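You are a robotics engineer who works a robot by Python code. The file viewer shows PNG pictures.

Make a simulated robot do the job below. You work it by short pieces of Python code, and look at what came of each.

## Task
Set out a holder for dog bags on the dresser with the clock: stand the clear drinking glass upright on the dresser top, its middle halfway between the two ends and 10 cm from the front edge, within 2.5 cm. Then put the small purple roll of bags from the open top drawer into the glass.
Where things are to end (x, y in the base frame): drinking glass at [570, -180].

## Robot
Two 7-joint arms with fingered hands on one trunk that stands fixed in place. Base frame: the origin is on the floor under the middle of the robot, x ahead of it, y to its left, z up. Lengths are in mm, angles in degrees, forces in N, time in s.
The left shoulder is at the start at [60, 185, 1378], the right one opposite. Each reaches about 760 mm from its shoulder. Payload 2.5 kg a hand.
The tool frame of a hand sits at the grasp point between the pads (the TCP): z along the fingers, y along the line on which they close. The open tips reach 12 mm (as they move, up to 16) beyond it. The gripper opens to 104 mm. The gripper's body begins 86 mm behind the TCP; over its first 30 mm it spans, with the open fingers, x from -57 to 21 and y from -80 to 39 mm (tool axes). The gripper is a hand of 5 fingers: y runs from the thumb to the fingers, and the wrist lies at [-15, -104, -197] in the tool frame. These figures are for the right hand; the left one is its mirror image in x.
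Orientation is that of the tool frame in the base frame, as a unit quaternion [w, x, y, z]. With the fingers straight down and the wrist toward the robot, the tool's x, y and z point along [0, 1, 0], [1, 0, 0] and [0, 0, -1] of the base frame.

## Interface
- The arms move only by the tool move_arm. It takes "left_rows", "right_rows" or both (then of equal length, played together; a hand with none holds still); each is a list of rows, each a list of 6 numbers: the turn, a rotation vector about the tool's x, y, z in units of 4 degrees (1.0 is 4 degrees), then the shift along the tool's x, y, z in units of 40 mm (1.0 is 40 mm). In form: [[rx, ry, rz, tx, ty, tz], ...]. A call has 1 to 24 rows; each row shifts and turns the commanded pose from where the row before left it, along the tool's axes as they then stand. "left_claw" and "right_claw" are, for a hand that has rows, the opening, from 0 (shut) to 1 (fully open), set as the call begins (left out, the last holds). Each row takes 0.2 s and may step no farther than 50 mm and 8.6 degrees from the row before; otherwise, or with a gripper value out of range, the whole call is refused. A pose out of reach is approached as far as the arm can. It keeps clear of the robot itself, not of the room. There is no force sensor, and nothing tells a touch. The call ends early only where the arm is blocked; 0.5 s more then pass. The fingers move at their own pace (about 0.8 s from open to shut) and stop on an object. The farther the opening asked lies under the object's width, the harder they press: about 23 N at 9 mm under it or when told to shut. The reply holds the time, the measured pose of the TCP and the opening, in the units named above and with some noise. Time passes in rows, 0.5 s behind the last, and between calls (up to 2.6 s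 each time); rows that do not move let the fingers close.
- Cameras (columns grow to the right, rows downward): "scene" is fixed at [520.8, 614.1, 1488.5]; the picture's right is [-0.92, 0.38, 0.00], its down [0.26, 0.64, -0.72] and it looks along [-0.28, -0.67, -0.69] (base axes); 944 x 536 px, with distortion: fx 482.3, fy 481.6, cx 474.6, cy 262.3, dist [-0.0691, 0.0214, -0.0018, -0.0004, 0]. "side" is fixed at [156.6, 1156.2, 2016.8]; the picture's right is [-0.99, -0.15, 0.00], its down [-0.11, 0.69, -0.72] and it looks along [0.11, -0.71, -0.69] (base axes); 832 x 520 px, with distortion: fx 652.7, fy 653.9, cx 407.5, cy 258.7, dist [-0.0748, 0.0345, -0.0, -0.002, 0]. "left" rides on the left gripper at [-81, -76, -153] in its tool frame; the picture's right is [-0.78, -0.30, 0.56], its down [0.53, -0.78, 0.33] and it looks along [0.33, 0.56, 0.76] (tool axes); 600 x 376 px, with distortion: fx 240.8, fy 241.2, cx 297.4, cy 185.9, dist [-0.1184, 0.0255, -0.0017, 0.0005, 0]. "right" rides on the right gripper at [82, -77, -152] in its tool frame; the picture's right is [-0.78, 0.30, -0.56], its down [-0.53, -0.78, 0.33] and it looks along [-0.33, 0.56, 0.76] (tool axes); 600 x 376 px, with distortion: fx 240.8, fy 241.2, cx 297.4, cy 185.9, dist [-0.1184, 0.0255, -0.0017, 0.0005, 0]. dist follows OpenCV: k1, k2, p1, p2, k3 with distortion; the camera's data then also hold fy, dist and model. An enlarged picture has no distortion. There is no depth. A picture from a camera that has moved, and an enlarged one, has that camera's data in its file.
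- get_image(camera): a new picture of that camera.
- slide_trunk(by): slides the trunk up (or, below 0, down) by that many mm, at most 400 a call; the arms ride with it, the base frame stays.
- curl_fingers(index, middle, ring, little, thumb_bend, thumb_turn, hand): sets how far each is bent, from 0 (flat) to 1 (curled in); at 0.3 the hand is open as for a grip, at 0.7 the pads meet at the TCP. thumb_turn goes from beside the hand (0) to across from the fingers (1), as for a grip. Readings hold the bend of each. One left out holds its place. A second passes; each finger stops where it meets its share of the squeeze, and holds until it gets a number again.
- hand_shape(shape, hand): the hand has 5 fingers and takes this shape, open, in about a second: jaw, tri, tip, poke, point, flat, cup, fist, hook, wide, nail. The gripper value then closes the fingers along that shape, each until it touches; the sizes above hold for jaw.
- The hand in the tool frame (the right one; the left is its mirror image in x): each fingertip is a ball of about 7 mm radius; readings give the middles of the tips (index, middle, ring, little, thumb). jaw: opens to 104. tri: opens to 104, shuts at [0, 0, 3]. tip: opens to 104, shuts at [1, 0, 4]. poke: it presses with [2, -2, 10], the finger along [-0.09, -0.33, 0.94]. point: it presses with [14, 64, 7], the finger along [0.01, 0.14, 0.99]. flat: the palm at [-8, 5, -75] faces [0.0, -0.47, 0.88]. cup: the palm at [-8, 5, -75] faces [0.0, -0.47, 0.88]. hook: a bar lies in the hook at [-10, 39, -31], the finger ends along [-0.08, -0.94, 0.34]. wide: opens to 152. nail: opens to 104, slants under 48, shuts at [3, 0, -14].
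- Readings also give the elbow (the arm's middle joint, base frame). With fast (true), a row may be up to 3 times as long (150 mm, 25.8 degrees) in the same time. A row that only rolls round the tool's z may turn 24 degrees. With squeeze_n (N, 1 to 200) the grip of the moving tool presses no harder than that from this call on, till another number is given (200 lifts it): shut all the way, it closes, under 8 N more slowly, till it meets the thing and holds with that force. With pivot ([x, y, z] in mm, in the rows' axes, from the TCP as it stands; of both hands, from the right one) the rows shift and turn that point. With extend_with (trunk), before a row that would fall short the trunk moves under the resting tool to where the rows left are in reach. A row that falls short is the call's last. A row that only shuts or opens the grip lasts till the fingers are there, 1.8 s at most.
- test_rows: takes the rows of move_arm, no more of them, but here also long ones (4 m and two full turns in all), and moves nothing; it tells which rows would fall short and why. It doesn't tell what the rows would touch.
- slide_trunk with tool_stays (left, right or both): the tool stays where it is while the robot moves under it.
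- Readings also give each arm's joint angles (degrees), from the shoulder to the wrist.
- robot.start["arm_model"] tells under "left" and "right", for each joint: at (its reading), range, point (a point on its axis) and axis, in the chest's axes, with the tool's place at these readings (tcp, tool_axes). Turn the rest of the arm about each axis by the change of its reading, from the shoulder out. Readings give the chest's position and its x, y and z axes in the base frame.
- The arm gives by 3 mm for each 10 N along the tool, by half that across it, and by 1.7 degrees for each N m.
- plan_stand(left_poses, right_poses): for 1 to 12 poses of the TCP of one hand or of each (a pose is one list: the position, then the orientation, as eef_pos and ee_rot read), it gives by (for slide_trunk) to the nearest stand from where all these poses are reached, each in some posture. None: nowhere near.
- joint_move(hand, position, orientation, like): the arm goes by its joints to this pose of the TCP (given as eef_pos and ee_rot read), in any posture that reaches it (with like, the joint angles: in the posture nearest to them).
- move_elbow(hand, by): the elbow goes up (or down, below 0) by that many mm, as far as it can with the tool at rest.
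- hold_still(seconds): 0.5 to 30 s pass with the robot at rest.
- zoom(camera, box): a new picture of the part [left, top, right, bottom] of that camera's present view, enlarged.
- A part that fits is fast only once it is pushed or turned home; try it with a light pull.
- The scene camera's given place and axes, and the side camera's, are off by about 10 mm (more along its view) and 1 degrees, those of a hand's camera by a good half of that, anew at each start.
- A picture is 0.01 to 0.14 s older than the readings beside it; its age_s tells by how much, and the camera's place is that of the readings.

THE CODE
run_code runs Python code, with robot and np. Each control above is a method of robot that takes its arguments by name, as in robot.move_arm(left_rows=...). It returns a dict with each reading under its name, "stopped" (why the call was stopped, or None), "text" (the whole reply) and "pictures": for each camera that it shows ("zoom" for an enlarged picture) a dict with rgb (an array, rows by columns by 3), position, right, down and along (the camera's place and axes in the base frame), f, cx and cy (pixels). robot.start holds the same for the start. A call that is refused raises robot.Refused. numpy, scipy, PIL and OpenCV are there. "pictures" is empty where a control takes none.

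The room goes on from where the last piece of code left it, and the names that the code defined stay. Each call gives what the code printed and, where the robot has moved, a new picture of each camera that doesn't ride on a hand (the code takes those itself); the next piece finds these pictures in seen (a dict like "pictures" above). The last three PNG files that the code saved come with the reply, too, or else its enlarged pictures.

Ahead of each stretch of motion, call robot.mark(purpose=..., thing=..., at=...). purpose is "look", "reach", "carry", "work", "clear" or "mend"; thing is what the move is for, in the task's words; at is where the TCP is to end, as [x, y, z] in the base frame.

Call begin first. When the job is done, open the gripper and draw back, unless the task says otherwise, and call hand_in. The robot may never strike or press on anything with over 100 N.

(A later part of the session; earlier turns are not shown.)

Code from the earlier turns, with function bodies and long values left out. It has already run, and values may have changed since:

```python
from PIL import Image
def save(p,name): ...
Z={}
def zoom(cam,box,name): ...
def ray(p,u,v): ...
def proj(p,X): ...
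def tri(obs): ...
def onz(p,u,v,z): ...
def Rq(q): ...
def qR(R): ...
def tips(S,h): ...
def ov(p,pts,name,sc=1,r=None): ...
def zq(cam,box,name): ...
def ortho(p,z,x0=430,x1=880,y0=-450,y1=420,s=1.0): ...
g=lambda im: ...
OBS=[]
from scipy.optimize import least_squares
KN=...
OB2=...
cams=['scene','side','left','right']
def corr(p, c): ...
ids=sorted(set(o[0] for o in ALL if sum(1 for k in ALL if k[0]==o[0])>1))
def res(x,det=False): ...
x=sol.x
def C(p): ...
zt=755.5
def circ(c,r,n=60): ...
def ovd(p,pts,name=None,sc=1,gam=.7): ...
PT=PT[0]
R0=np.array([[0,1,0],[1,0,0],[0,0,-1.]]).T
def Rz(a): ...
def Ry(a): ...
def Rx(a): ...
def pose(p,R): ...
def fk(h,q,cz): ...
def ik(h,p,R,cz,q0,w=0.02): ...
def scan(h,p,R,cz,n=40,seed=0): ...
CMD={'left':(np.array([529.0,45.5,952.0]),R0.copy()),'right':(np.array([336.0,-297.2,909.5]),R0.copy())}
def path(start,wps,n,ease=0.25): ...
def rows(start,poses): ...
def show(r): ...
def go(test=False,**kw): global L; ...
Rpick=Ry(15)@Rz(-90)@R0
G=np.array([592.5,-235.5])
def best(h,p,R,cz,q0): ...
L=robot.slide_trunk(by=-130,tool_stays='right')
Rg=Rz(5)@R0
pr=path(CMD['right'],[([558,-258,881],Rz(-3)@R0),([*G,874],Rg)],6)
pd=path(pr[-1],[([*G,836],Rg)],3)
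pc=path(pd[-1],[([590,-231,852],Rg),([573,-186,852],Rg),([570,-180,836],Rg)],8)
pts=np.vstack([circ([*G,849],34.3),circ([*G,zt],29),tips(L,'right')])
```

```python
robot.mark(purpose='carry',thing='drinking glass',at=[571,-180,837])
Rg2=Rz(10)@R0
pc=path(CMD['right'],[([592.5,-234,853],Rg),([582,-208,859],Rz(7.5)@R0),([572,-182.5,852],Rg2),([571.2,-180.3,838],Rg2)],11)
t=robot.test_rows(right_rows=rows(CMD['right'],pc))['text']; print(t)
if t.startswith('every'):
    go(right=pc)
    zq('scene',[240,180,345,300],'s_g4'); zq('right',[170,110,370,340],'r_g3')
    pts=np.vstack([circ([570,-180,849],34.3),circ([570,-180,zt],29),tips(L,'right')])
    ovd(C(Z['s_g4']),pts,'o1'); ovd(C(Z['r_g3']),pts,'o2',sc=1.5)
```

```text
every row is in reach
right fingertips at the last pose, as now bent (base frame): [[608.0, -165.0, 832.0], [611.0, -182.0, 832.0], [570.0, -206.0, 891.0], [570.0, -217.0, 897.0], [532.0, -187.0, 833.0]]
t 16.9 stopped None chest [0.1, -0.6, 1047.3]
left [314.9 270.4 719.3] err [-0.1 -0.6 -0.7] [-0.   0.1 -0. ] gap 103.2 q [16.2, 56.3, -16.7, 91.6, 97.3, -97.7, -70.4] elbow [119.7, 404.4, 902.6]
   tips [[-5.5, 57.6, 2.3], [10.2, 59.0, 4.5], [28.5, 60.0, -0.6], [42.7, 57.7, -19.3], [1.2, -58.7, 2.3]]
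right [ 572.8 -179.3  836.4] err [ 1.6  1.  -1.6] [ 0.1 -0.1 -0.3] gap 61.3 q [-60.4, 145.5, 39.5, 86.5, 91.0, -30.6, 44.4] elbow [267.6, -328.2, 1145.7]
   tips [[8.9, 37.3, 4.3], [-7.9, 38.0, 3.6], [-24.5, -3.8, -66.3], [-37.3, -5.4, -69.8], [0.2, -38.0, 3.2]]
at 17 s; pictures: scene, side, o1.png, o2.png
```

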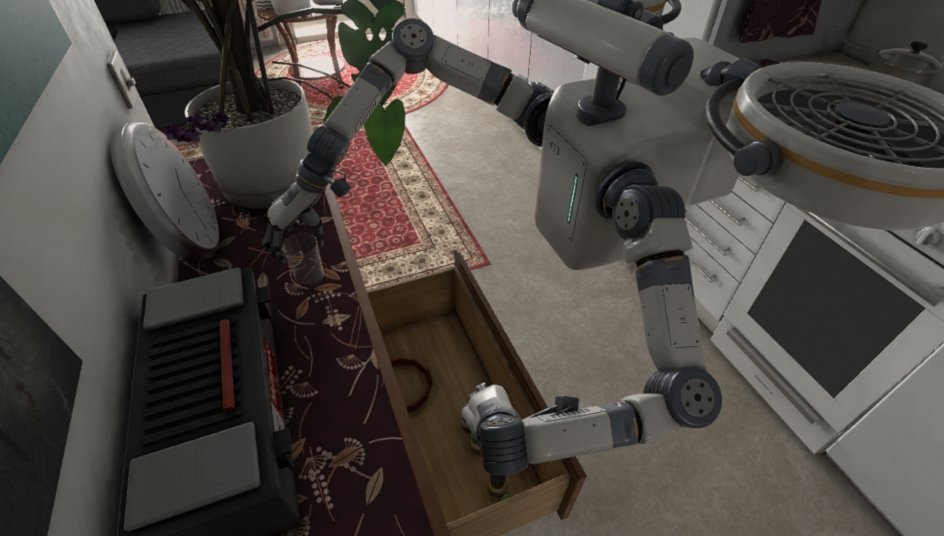

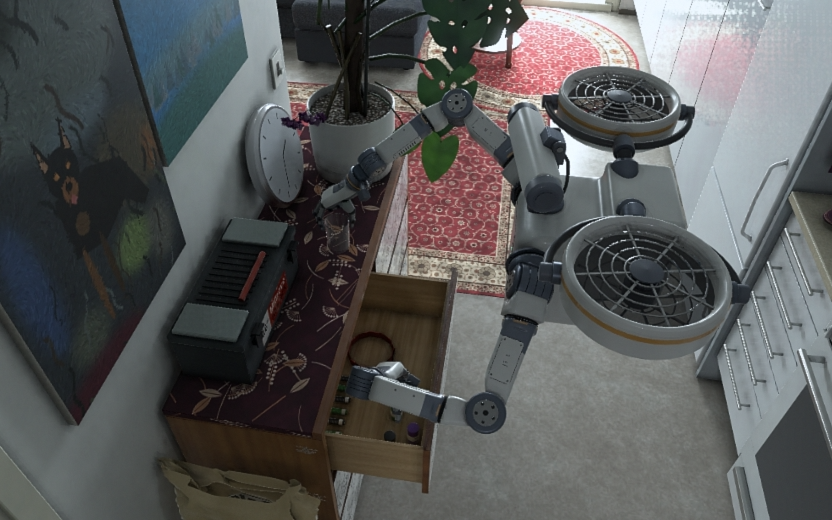

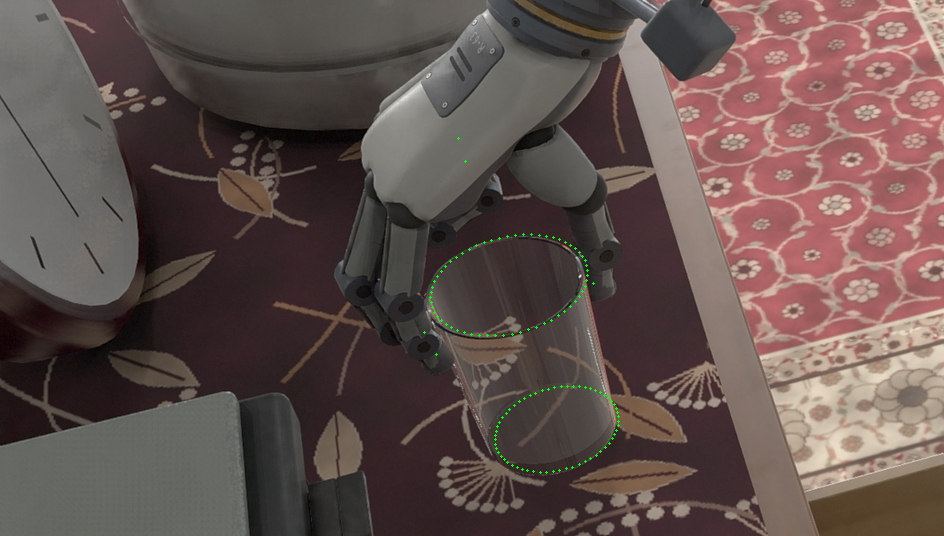

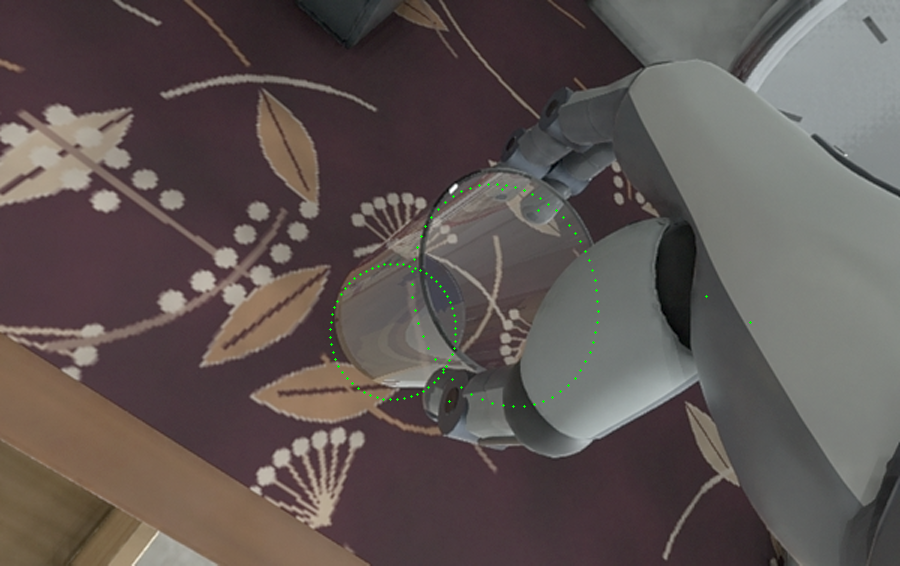

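```python
robot.mark(purpose='clear',thing='drinking glass',at=[370,-265,905])
pb=[CMD['right']]*3+path(CMD['right'],[([570,-180.5,880],Rg2),([535,-195,903],Rz(8)@R0),([370,-265,905],R0)],13)
t=robot.test_rows(right_rows=rows(CMD['right'],pb))['text']; print(t)
if t.startswith('every'):
    go(right=pb,right_claw=0.92)
    zq('scene',[260,205,350,305],'s_g5'); zq('side',[305,195,375,265],'d_g5')
    pts=np.vstack([circ([573,-180,849],34.3),circ([573,-180,zt],29)])
    a=ovd(C(Z['s_g5']),pts)[:518,200:750]; b=ovd(C(Z['d_g5']),pts)[:518,150:700]
    Image.fromarray(np.hstack([a,b])).save('o1.png')
    zq('left',[220,130,460,376],'l2'); ovd(C(Z['l2']),np.vstack([circ(PT,15,24),circ(PT-[0,0,57],15,24),tips(L,'left')]),'o2',sc=2)
```

```text
every row is in reach
right fingertips at the last pose, as now bent (base frame): [[409.0, -256.0, 899.0], [409.0, -273.0, 899.0], [367.0, -290.0, 969.0], [365.0, -302.0, 973.0], [333.0, -265.0, 900.0]]
t 21.4 stopped None chest [0.1, -0.5, 1047.3]
left [314.9 270.6 719.3] err [-0.1 -0.4 -0.7] [-0.   0.1 -0. ] gap 103.2 q [16.2, 56.3, -16.7, 91.6, 97.3, -97.7, -70.4] elbow [119.7, 404.4, 902.6]
   tips [[-5.5, 57.6, 2.3], [10.2, 59.0, 4.5], [28.5, 60.0, -0.6], [42.7, 57.7, -19.3], [1.2, -58.7, 2.3]]
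right [ 371.  -263.8  902.8] err [ 1.   1.2 -2.2] [ 0.1 -0.1  0.3] gap 96.0 q [-6.2, 89.1, 20.9, 136.7, 73.1, -75.1, 48.2] elbow [80.3, -454.8, 1047.0]
   tips [[8.6, 55.1, 4.3], [-7.7, 55.7, 3.1], [-25.4, -7.0, -56.5], [-35.9, -9.2, -62.0], [-0.6, -56.3, 3.4]]
at 21 s; pictures: scene, side, o1.png, o2.png
```

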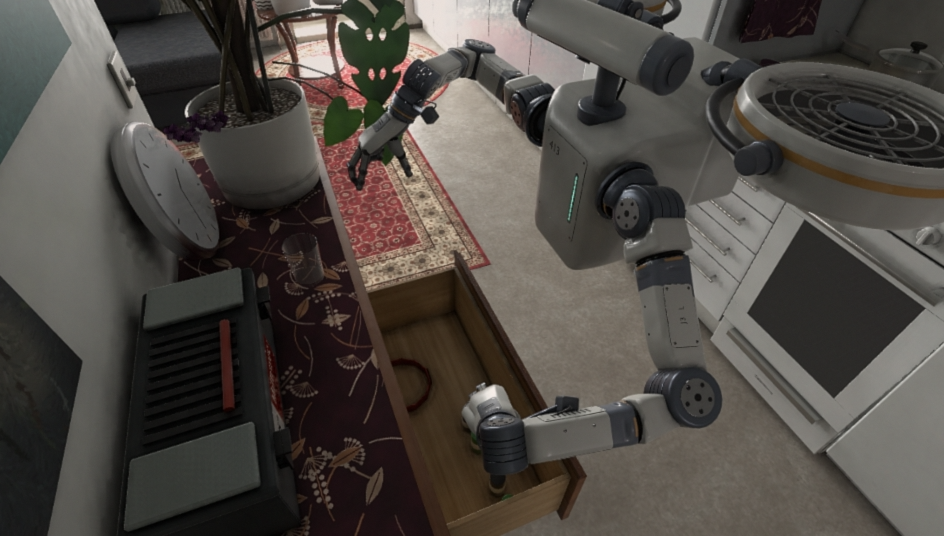

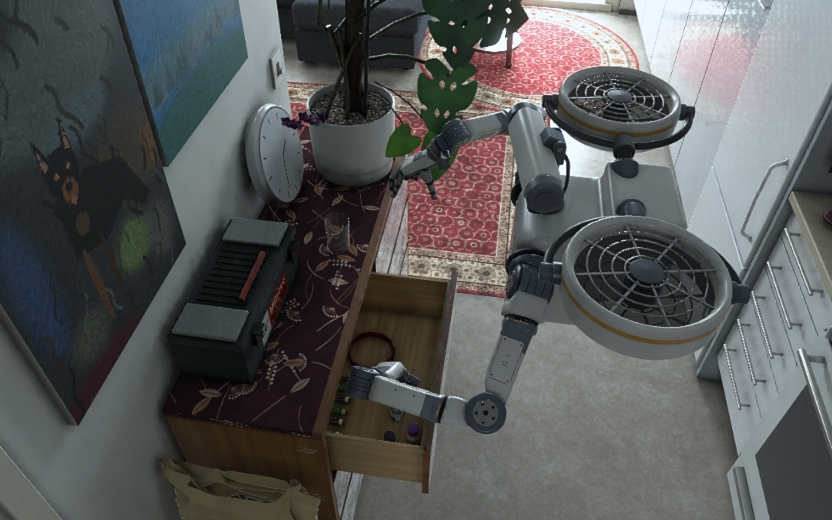

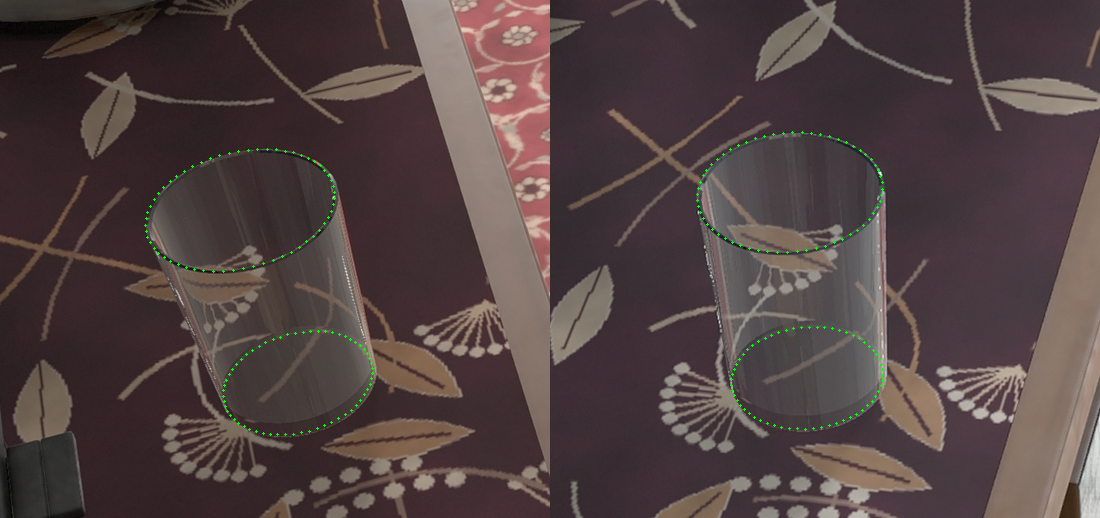

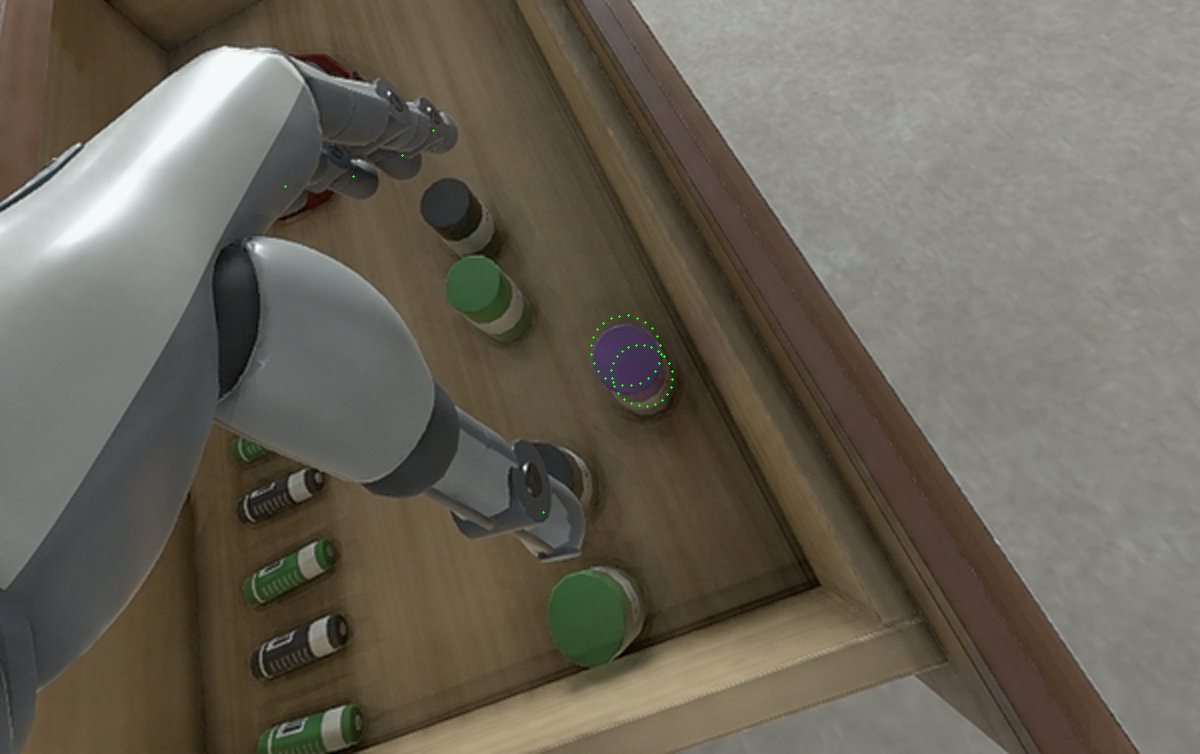

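```python
h2=lambda u,v:((u+.5)/2-.5,(v+.5)/2-.5)
OB3=[('pur',Z['s_p'],447.5,203),('pur',Z['d_p'],443,239),('grn',Z['s_p'],165,66),('grn',Z['d_p'],297.5,35),('blk2',Z['s_p'],307,397),('blk2',Z['d_p'],241,306),
('pur',Z['l1'],*h2(735,545)),('blk',Z['l1'],*h2(635,461)),('grn',Z['l1'],*h2(651,506)),('blk2',Z['l1'],*h2(692,608)),
('pur',Z['l2'],*h2(627,359)),('blk',Z['l2'],*h2(446,207)),('grn',Z['l2'],*h2(475,285))]
TL2=tips(L,'left')
KN+= [(TL2[0],Z['l2'],*h2(436,132)),(TL2[1],Z['l2'],*h2(401,160)),(TL2[2],Z['l2'],*h2(357,180))]
ALL=OBS+OB2+OB3
sol2=least_squares(res,x,x_scale='jac'); x2=sol2.x; res(x2,True)
for j,i in enumerate(ids):
    if i[0]!='c': print(i,x2[25+3*j:28+3*j].round(1))
print(x2[24]); CC2={c:x2[6*i:6*i+6] for i,c in enumerate(cams)}
for c in cams: print(c,np.degrees(CC2[c][:3]).round(2),CC2[c][3:].round(1))
```

```text
pur scene [-0.5  0.2]
pur side [ 0.8 -0.1]
grn scene [-0.7  0.6]
grn side [-0.2  0.5]
grn left [0.2 1.5]
blk scene [-0.8  1.1]
blk side [-0.1  0.7]
blk left [-0.4  0.8]
blk2 scene [-0.   0.4]
blk2 side [0.4 0.4]
fpo scene [ 0.2 -0.8]
fpo side [-0.6  0.7]
fpi scene [ 0.1 -0.3]
fpi side [-0.2  0.2]
rim right [-0.1  0.2]
rim scene [ 0.1 -0.6]
rim side [-0.4  0.4]
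pur scene [-0.7 -0.6]
pur side [ 0. -0.]
grn scene [-1.  -0.3]
grn side [-0.3 -0.1]
blk2 scene [-0.1 -0.7]
blk2 side [0.2 0. ]
pur left [0.5 1.7]
blk left [-1.3 -0.9]
grn left [0.5 0.1]
blk2 left [-0.5  0.4]
pur left [ 0.1 -0.7]
blk left [ 0.9 -0.9]
grn left [-0.1 -0.5]
kn scene [-0.7 -2. ]
kn side [-0.7 -1.6]
kn side [-1.2 -0.7]
kn side [1.1 0.1]
kn left [0.5 2.7]
kn left [1.5 0.6]
kn left [-0.1  2.2]
kn left [-0.4 -0. ]
kn right [-0.3  1. ]
kn right [ 0.4 -0.2]
kn right [-0.2  1.1]
kn right [ 0.4 -1.7]
kn left [-0.5  0.2]
kn left [ 0.6 -1. ]
kn left [-1.  -0.6]
blk [341.9 159.8 586. ]
blk2 [341.6 303.5 587.3]
fpi [245.1 398.1 706.9]
fpo [229.9 397.  705.3]
grn [341.9 208.9 585.9]
pur [287.3 271.5 586.2]
rim [ 531.4 -277.2  847. ]
753.1598334347856
scene [-0.35  0.11 -0.45] [-1.7 -2.6 -4. ]
side [ 0.25 -0.26 -0.36] [-4.9 -7.7  3.5]
left [ 0.   -0.5   0.33] [-0.2 -3.4 -0.4]
right [0.18 0.43 0.27] [9.6 1.3 2.1]
at 21 s; pictures: none, as the robot has not moved
```

```python
robot.mark(purpose='reach',thing='small purple roll of bags',at=[288,272,582])
L=robot.hand_shape(shape='tri',hand='left')
pl=path(CMD['left'],[([293,272,660],Rpick),([288.3,272.3,618],Rpick)],7)
t=robot.test_rows(left_rows=rows(CMD['left'],pl+path(pl[-1],[([288.3,272.3,578],Rpick)],3)))['text']; print(t)
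if t.startswith('every'):
    go(left=pl,left_claw=0.55)
    zq('left',[240,150,400,340],'l3'); zq('scene',[470,400,570,500],'s_p2'); zq('side',[370,380,450,460],'d_p2')
    C2=lambda p:corr(p,CC2[p['cam']])
    P2=np.array([287.3,271.5,586.2])
    pts=np.vstack([circ(P2,14.8,24),circ(P2-[0,0,57],14.8,24),tips(L,'left')])
    ovd(C2(Z['l3']),pts,'o1',sc=2); ovd(C2(Z['s_p2']),pts,'o2'); ovd(C2(Z['d_p2']),pts,'o3')
```

```text
every row is in reach
left fingertips at the last pose, as now bent (base frame): [[280.0, 214.0, 577.0], [296.0, 213.0, 572.0], [326.0, 279.0, 622.0], [338.0, 281.0, 624.0], [288.0, 331.0, 576.0]]
t 24.3 stopped None chest [0.1, -0.6, 1047.3]
left [289.5 272.6 618. ] err [1.2 0.3 0. ] [-0.   0.2 -0. ] gap 57.0 q [8.3, 50.4, -20.4, 81.7, 90.1, -88.0, -83.6] elbow [106.2, 388.7, 874.1]
   tips [[-8.8, 34.8, 3.8], [8.2, 36.9, 3.8], [24.0, -6.8, -54.2], [35.7, -8.2, -60.7], [0.1, -35.7, 3.2]]
right [ 371.  -264.1  902.7] err [ 1.   0.9 -2.3] [ 0.1 -0.1  0.2] gap 96.0 q [-6.2, 89.1, 20.9, 136.6, 73.1, -75.1, 48.2] elbow [80.3, -454.8, 1047.0]
   tips [[8.6, 55.1, 4.3], [-7.7, 55.7, 3.1], [-25.4, -7.0, -56.5], [-35.9, -9.2, -62.0], [-0.6, -56.3, 3.4]]
at 24 s; pictures: scene, side, o1.png, o2.png, o3.png
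```

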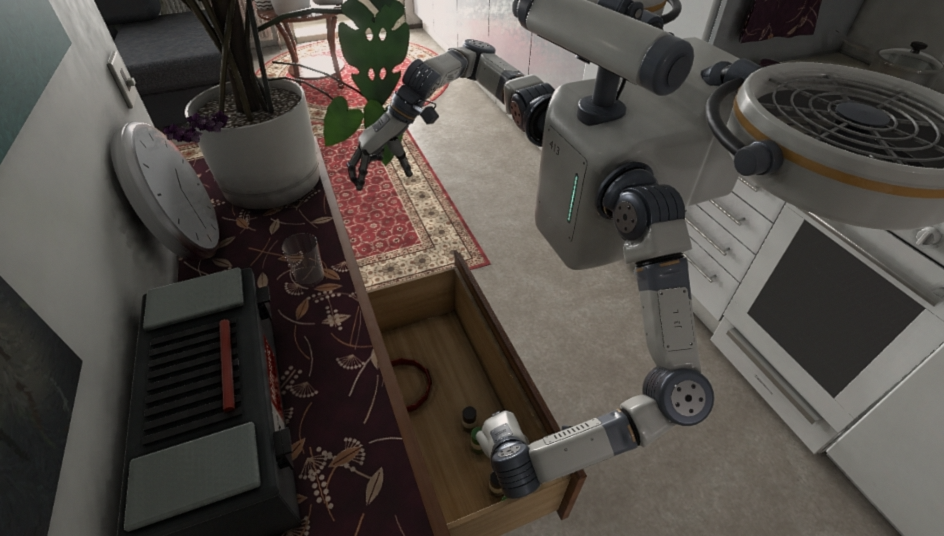

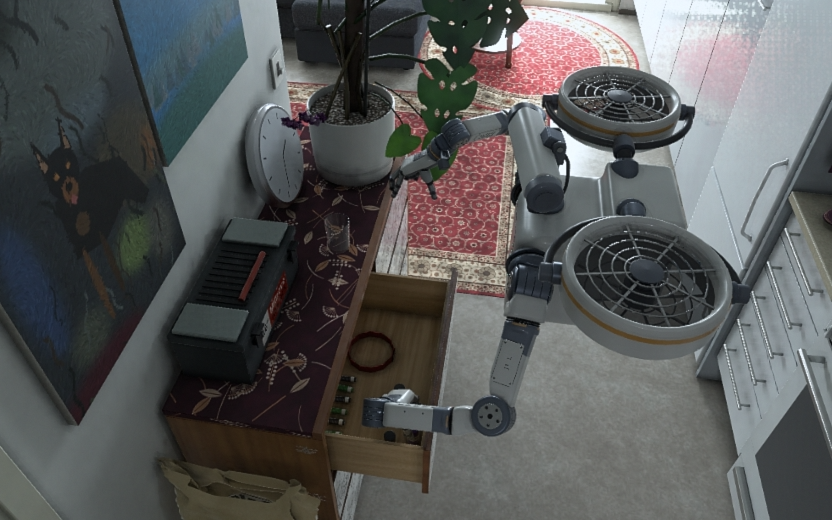

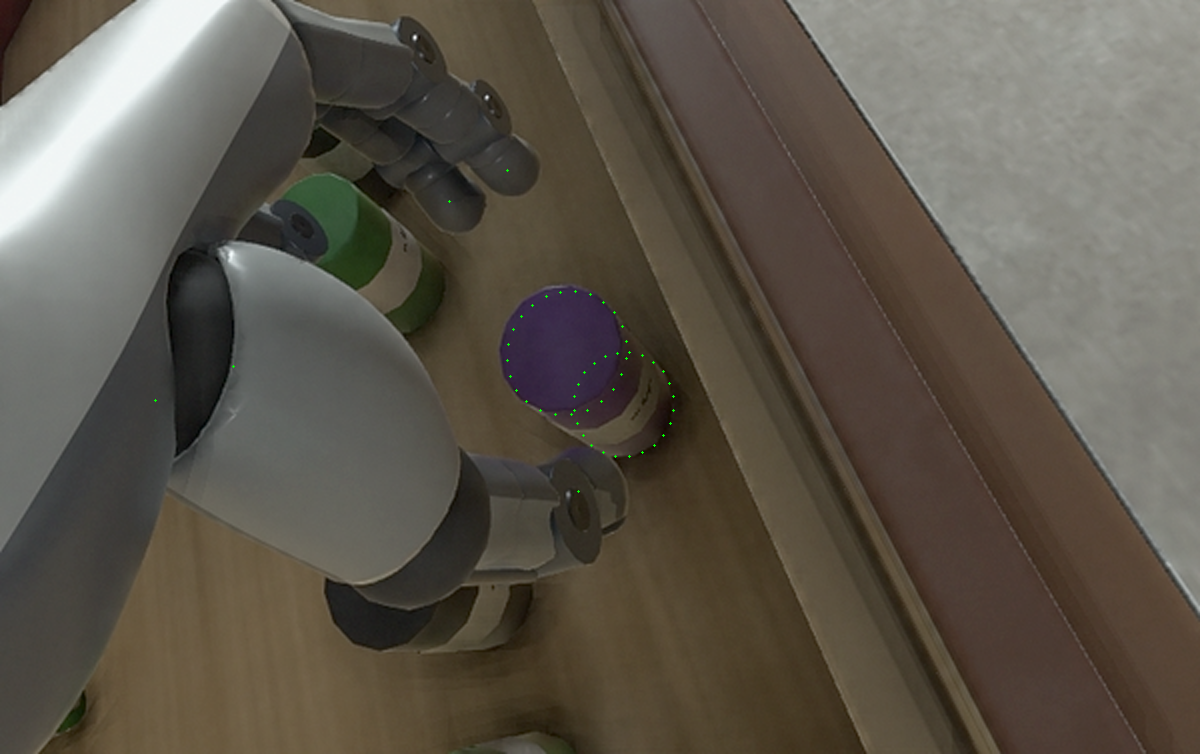

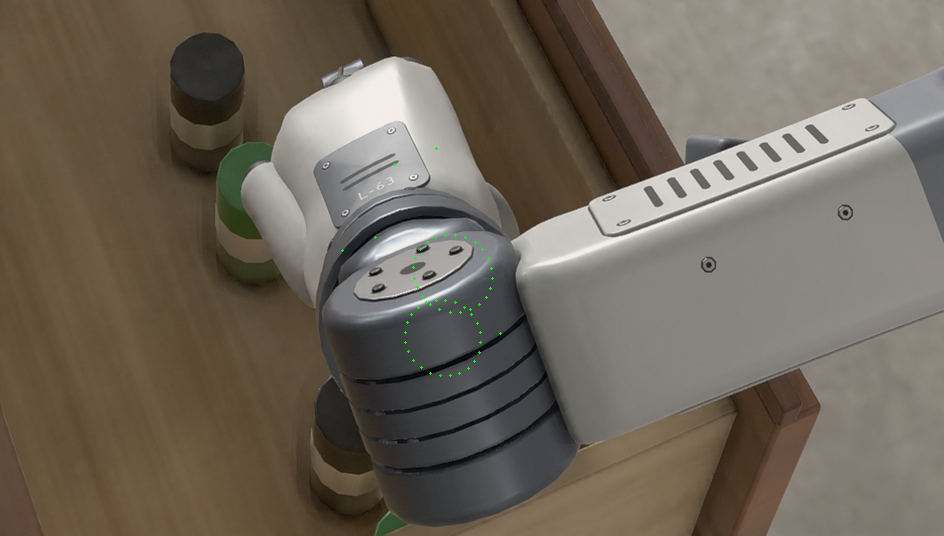

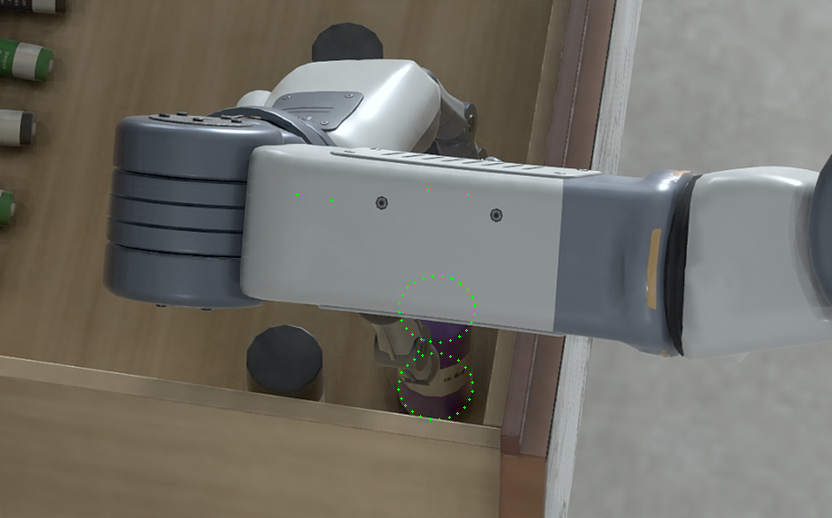

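```python
TL3=tips(L,'left')
KN+=[(TL3[0],Z['l3'],*h2(507,165)),(TL3[1],Z['l3'],*h2(455,201))]
ALL=OBS+OB2+OB3+[('pur',Z['l3'],*h2(561,348))]*2+[('grn',Z['l3'],*h2(318,218))]
sol3=least_squares(res,x2,x_scale='jac'); x3=sol3.x
for j,i in enumerate(ids):
    if i[0]!='c': print(i,x3[25+3*j:28+3*j].round(1))
print(x3[24]); CC3={c:x3[6*i:6*i+6] for i,c in enumerate(cams)}
C3=lambda p:corr(p,CC3[p['cam']])
for z in (585,588,591,594): print(z,onz(C3(Z['l3']),*h2(561,348),z),onz(C3(Z['l2']),*h2(627,359),z),onz(C3(Z['s_p']),447.5,203,z))
```

```text
blk [342.  160.  586.9]
blk2 [341.7 303.7 589.1]
fpi [245.4 398.  708.2]
fpo [230.2 396.9 706.6]
grn [341.9 208.9 587.5]
pur [287.6 271.9 588.5]
rim [ 531.2 -276.8  847.7]
754.075140683336
585 [288.5 270.2 585. ] [288. 272. 585.] [286.4 271.3 585. ]
588 [287.9 271.3 588. ] [287.8 272.7 588. ] [287.2 272.5 588. ]
591 [287.3 272.5 591. ] [287.7 273.4 591. ] [288.  273.6 591. ]
594 [286.8 273.6 594. ] [287.6 274.1 594. ] [288.7 274.7 594. ]
at 24 s; pictures: none, as the robot has not moved
```

```python
go(left=path(CMD['left'],[([287.7,271.8,582],Rpick)],4))
go(left=[CMD['left']],left_claw=0.0,squeeze_n=8)
zq('left',[240,150,400,340],'l4')
P3=np.array([287.7,272,588.5])
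ovd(C3(Z['l4']),np.vstack([circ(P3,14.8,24),circ(P3-[0,0,58],14.8,24),tips(L,'left')]),'o1',sc=2)
```

```text
t 25.3 stopped None chest [0.1, -0.6, 1047.3]
left [287.8 272.  583.4] err [0.1 0.2 1.4] [-0.   0.2 -0. ] gap 57.0 q [9.3, 46.5, -22.7, 74.2, 87.5, -85.8, -88.9] elbow [109.3, 374.4, 861.3]
   tips [[-8.8, 34.8, 3.8], [8.2, 36.9, 3.8], [24.0, -6.8, -54.2], [35.7, -8.2, -60.7], [0.1, -35.7, 3.2]]
right [ 371.  -264.1  902.7] err [ 1.   0.9 -2.3] [ 0.1 -0.1  0.2] gap 96.0 q [-6.2, 89.1, 20.9, 136.6, 73.1, -75.1, 48.2] elbow [80.3, -454.8, 1047.0]
   tips [[8.6, 55.1, 4.3], [-7.7, 55.7, 3.1], [-25.4, -7.0, -56.5], [-35.9, -9.2, -62.0], [-0.6, -56.3, 3.4]]
t 27.4 stopped None chest [0.1, -0.6, 1047.3]
left [287.9 272.1 582.9] err [0.2 0.3 0.9] [-0.   0.1 -0. ] gap 24.0 q [9.3, 46.5, -22.7, 74.1, 87.4, -85.7, -89.0] elbow [106.6, 373.0, 863.0]
   tips [[-9.1, 16.3, 3.5], [9.0, 17.6, 4.5], [24.8, -7.3, -59.6], [36.2, -8.1, -65.9], [-0.1, -21.0, 3.3]]
right [ 370.9 -264.1  902.7] err [ 0.9  0.9 -2.3] [ 0.1 -0.1  0.2] gap 96.0 q [-6.2, 89.1, 20.9, 136.6, 73.1, -75.1, 48.2] elbow [80.3, -454.8, 1047.0]
   tips [[8.6, 55.1, 4.3], [-7.7, 55.7, 3.1], [-25.4, -7.0, -56.5], [-35.9, -9.2, -62.0], [-0.6, -56.3, 3.4]]
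at 27 s; pictures: scene, side, o1.png
```

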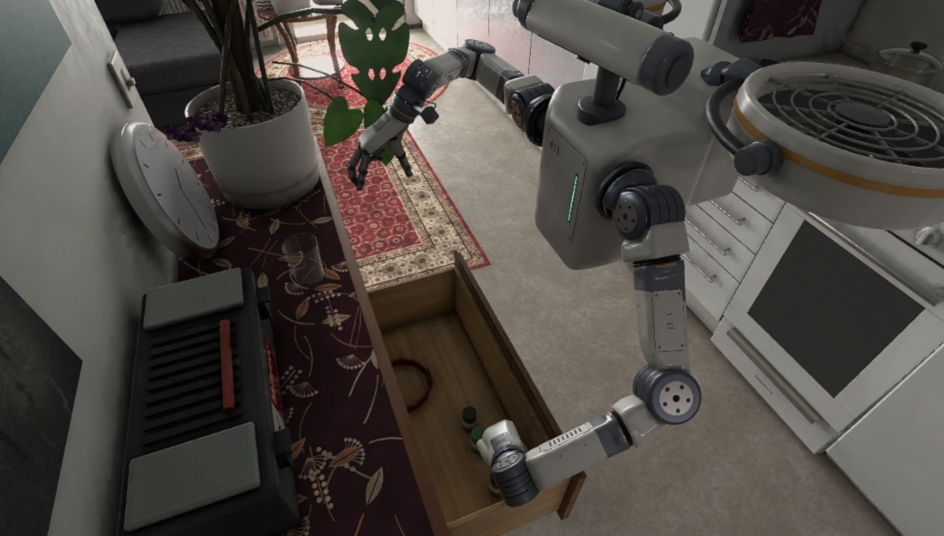

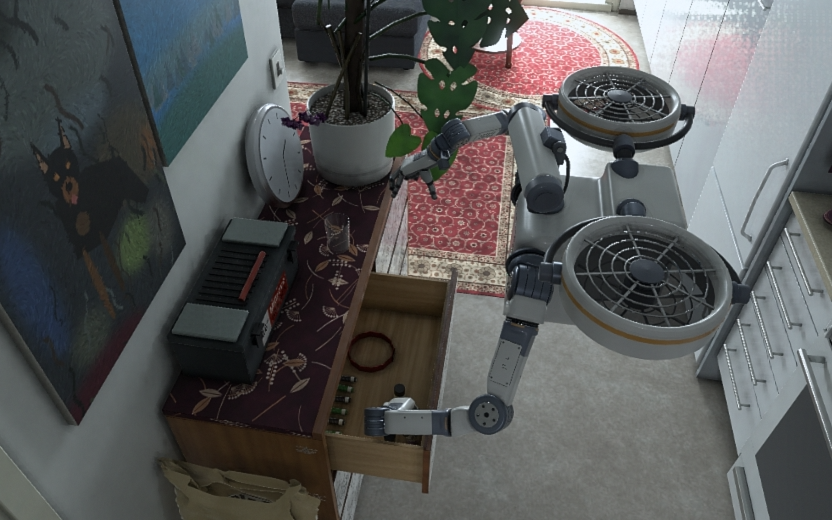

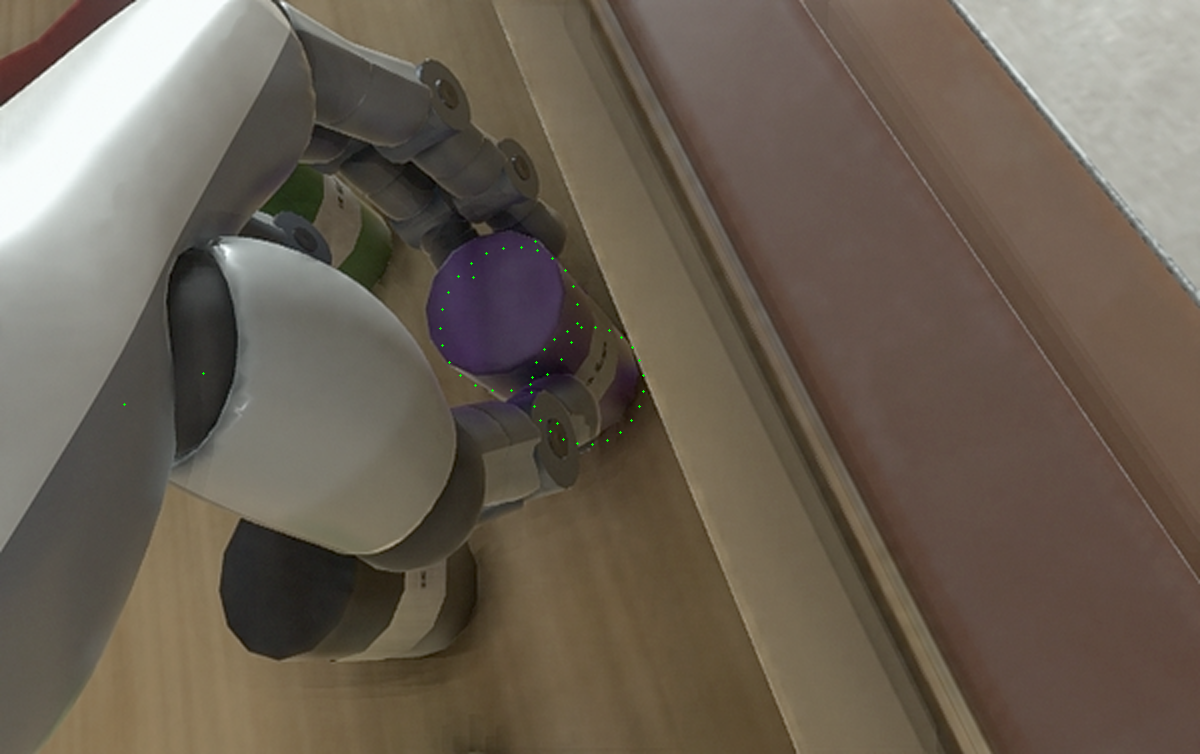

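```python
GG=np.array([572.7,-180.0])
for yaw in (90,80):
    Rput=Rz(yaw)@Rpick
    pc=path(CMD['left'],[([291,272,690],Rpick),([335,215,825],Rz(.18*yaw)@Rpick),([450,20,915],Rz(.6*yaw)@Rpick),([*GG,922],Rput)],23,ease=0.2)
    print(yaw,robot.test_rows(left_rows=rows(CMD['left'],pc)+[[0,0,0]+[float(v) for v in Rput.T@np.array([0,0,-66])/40]])['text'])
    q=np.array(L['left_joint angles'])
    for p,R in pc[::3]+[pc[-1]]:
        q,e=ik('left',p,R,1047.3,q); print(p.round(0),q.round(0),round(e,1),fk('left',q,1047.3)[2][3].round(0))
```

```text
90 every row is in reach
left fingertips at the last pose, as now bent (base frame): [[589.0, -190.0, 854.0], [590.0, -173.0, 850.0], [566.0, -141.0, 907.0], [565.0, -128.0, 910.0], [552.0, -181.0, 853.0]]
[288. 272. 592.] [  9.  48. -22.  76.  88. -86. -88.] 0.0 [107. 379. 865.]
[290. 272. 671.] [  7.  56. -17.  91.  95. -91. -77.] 0.0 [ 99. 405. 895.]
[313. 246. 780.] [ 14.  62. -10. 105. 104. -93. -52.] 0.0 [110. 422. 926.]
[356. 183. 853.] [ 32.  55. -16. 111.  99. -93. -22.] 0.0 [161. 403. 923.]
[410.  89. 900.] [ 50.  38. -27. 111.  81. -93.   9.] 0.0 [239. 345. 922.]
[467.  -8. 917.] [ 61.  20. -39. 102.  58. -93.  31.] 0.0 [294. 265. 937.]
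[ 525. -104.  921.] [ 71.   0. -48.  80.  40. -88.  48.] 0.0 [319. 172. 971.]
[ 567. -171.  922.] [ 81. -18. -52.  48.  32. -79.  56.] 0.0 [ 311.   88. 1020.]
[ 573. -180.  922.] [ 83. -21. -51.  41.  32. -77.  57.] 0.0 [ 306.   74. 1030.]
80 every row is in reach
left fingertips at the last pose, as now bent (base frame): [[588.0, -192.0, 854.0], [592.0, -175.0, 849.0], [574.0, -140.0, 907.0], [575.0, -127.0, 910.0], [553.0, -177.0, 853.0]]
[288. 272. 592.] [  9.  48. -22.  76.  88. -86. -88.] 0.0 [107. 379. 865.]
[290. 272. 671.] [  7.  56. -17.  91.  95. -91. -77.] 0.0 [ 99. 405. 895.]
[313. 246. 780.] [ 15.  62. -11. 104. 103. -94. -53.] 0.0 [112. 421. 925.]
[356. 183. 853.] [ 33.  54. -17. 109.  99. -94. -25.] 0.0 [166. 400. 922.]
[410.  89. 900.] [ 51.  38. -27. 108.  83. -94.   4.] 0.0 [243. 342. 924.]
[467.  -8. 917.] [ 62.  20. -38.  99.  63. -91.  24.] 0.0 [295. 265. 940.]
[ 525. -104.  921.] [ 71.   1. -47.  77.  46. -85.  38.] 0.0 [320. 176. 974.]
[ 567. -171.  922.] [ 81. -16. -50.  47.  39. -75.  45.] 0.0 [ 314.   96. 1020.]
[ 573. -180.  922.] [ 83. -19. -50.  41.  38. -73.  45.] 0.0 [ 310.   83. 1030.]
at 27 s; pictures: scene, side
```

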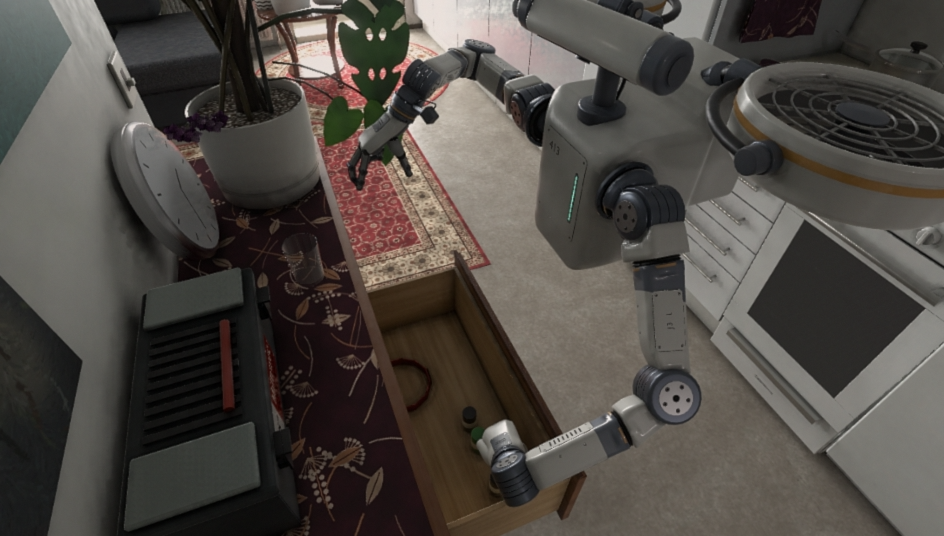

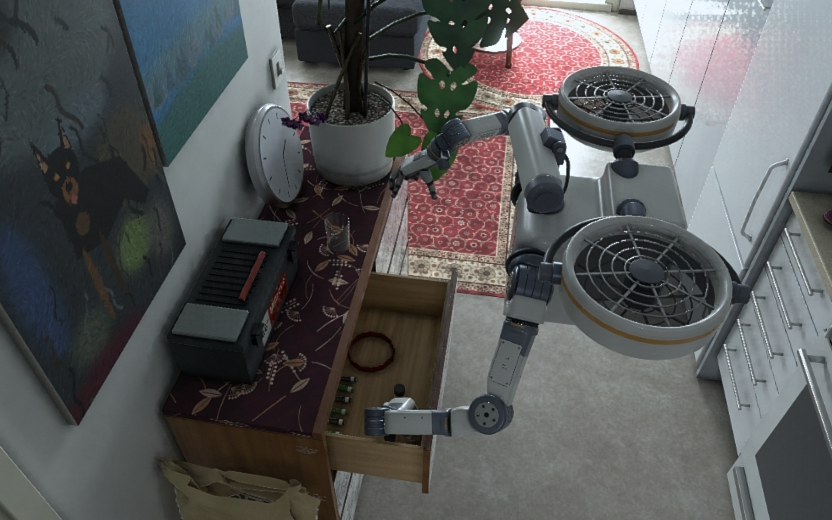

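```python
robot.mark(purpose='carry',thing='small purple roll of bags',at=[573,-180,856])
yaw=83; Rput=Rz(yaw)@Rpick
pc=path(CMD['left'],[([291,272,690],Rpick),([335,215,825],Rz(.18*yaw)@Rpick),([450,20,915],Rz(.6*yaw)@Rpick),([*GG,922],Rput)],24,ease=0.2)
go(left=pc)
zq('left',[240,150,400,340],'l5'); zq('scene',[245,160,355,300],'s_g6'); zq('side',[295,160,385,265],'d_g6'); zq('right',[40,10,300,220],'r_g6')
def rollpts(L):
    p=np.array(L['left_eef_pos']);R=Rq(L['left_ee_rot'])
    loc=lambda X:(X-np.array([287.9,272.1,582.9]))@Rpick
    return np.vstack([loc(circ([287.3,272.5,591],14.8,20)),loc(circ([287.3,272.5,533],14.8,20))])@R.T+p
pts=np.vstack([circ([*GG,849],34.3),circ([*GG,zt],29),rollpts(L)])
ovd(C(Z['l5']),pts,'o1',sc=1.5)
a=ovd(C(Z['s_g6']),pts)[:518,200:750]; b=ovd(C(Z['d_g6']),pts)[:518,150:700]
Image.fromarray(np.hstack([a,b])).save('o2.png'); ovd(C(Z['r_g6']),pts,'o3',sc=2)
```

```text
t 32.7 stopped None chest [0.4, 0.6, 1059.3]
left [ 573.6 -181.7  920.6] err [ 0.9 -1.7 -1.4] [ 0.   0.1 -0. ] gap 23.7 q [85.5, -16.6, -62.9, 41.7, 46.6, -70.0, 52.9] elbow [313.7, 93.8, 1047.1]
   tips [[-9.1, 16.3, 3.5], [9.0, 17.6, 4.5], [24.4, -5.1, -65.2], [36.5, -6.0, -70.7], [-0.1, -21.0, 3.3]]
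right [ 371.9 -263.9  901.6] err [ 1.9  1.1 -3.4] [ 0.1 -0.1  0.2] gap 96.0 q [-7.5, 87.2, 19.6, 137.2, 70.0, -74.7, 48.3] elbow [76.0, -458.4, 1050.6]
   tips [[8.6, 55.1, 4.3], [-7.7, 55.7, 3.1], [-25.4, -7.0, -56.5], [-35.9, -9.2, -62.0], [-0.6, -56.3, 3.4]]
at 33 s; pictures: scene, side, o1.png, o2.png, o3.png
```

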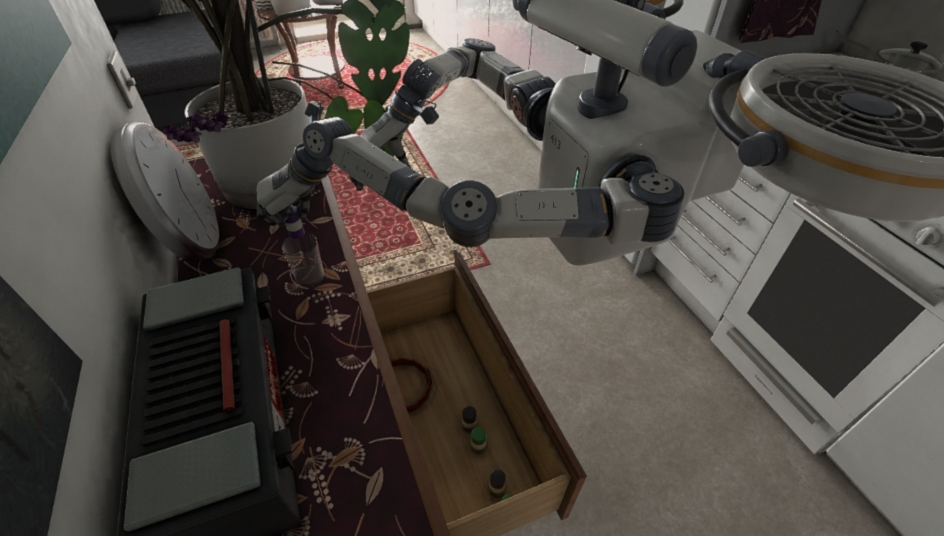

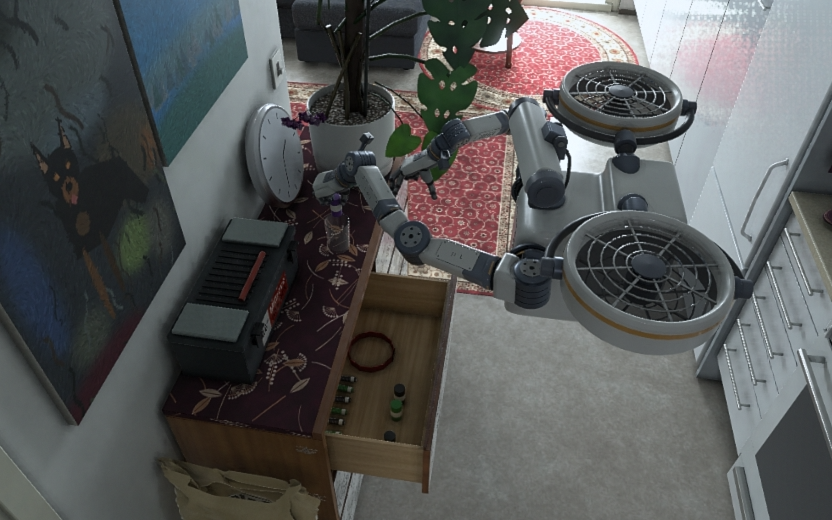

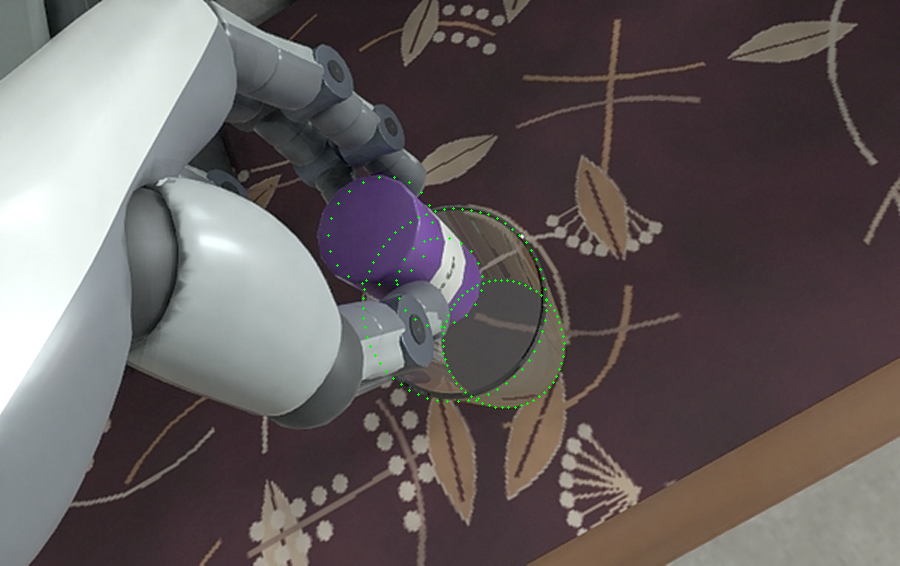

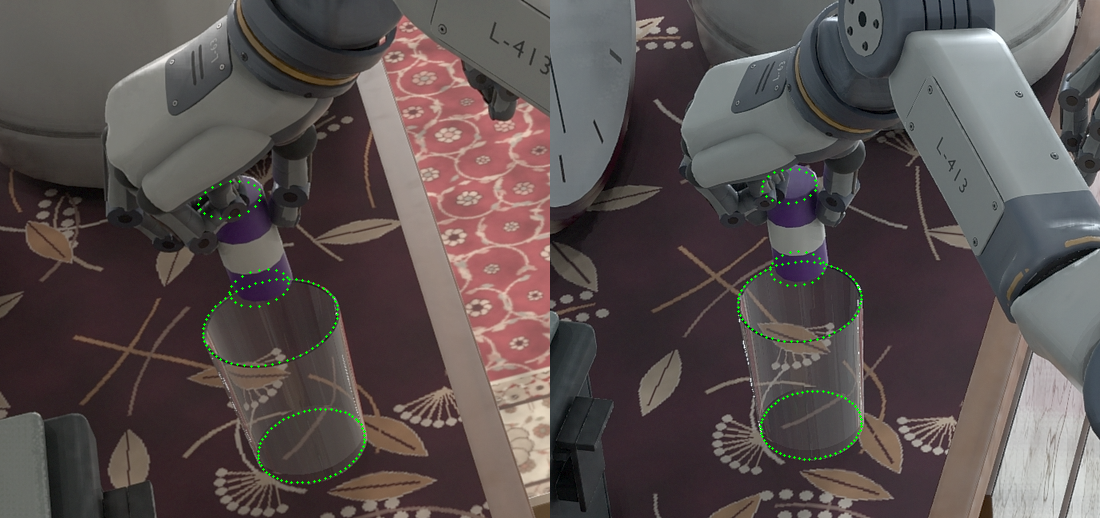

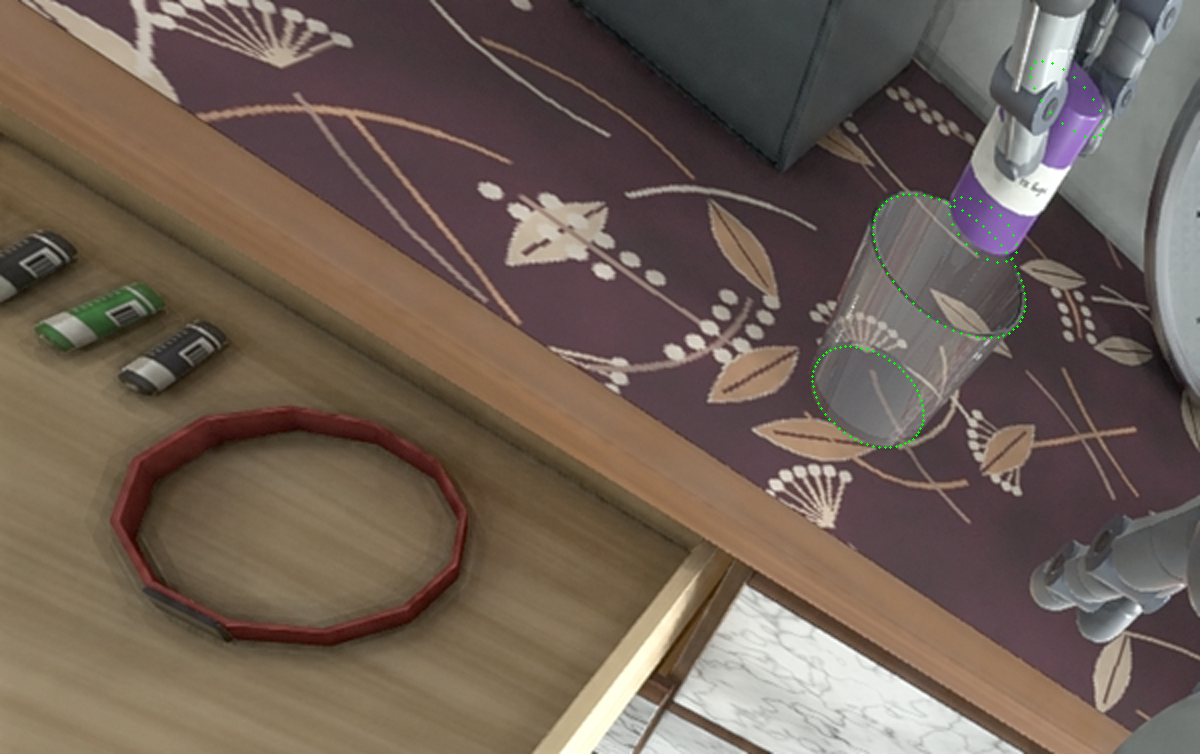

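```python
go(left=path(CMD['left'],[([572.8,-178.8,858],Rput)],6))
zq('scene',[255,195,345,295],'s_g7'); zq('side',[300,185,375,260],'d_g7'); zq('right',[190,20,290,140],'r_g7')
pts=np.vstack([circ([*GG,849],34.3),tips(L,'left')])
a=ovd(C(Z['s_g7']),pts)[:518,200:750]; b=ovd(C(Z['d_g7']),pts)[:518,150:700]
Image.fromarray(np.hstack([a,b])).save('o2.png'); ovd(C(Z['r_g7']),pts,'o3',sc=2)
```

```text
t 34.4 stopped None chest [-0.0, 0.0, 1055.0]
left [ 574.  -178.   856.2] err [ 1.2  0.8 -1.8] [ 0.  -0.1 -0. ] gap 23.7 q [84.9, -12.9, -82.1, 44.4, 57.7, -59.4, 60.5] elbow [317.2, 105.4, 1032.3]
   tips [[-9.1, 16.3, 3.5], [9.0, 17.6, 4.5], [24.4, -5.1, -65.2], [36.5, -6.0, -70.7], [-0.1, -21.0, 3.3]]
right [ 371.8 -263.7  902.1] err [ 1.8  1.3 -2.9] [ 0.2 -0.1  0.3] gap 96.0 q [-6.9, 87.9, 20.1, 137.0, 71.2, -74.9, 48.3] elbow [78.1, -455.8, 1050.9]
   tips [[8.6, 55.1, 4.3], [-7.7, 55.7, 3.1], [-25.4, -7.0, -56.5], [-35.9, -9.2, -62.0], [-0.6, -56.3, 3.4]]
at 34 s; pictures: scene, side, o2.png, o3.png
```

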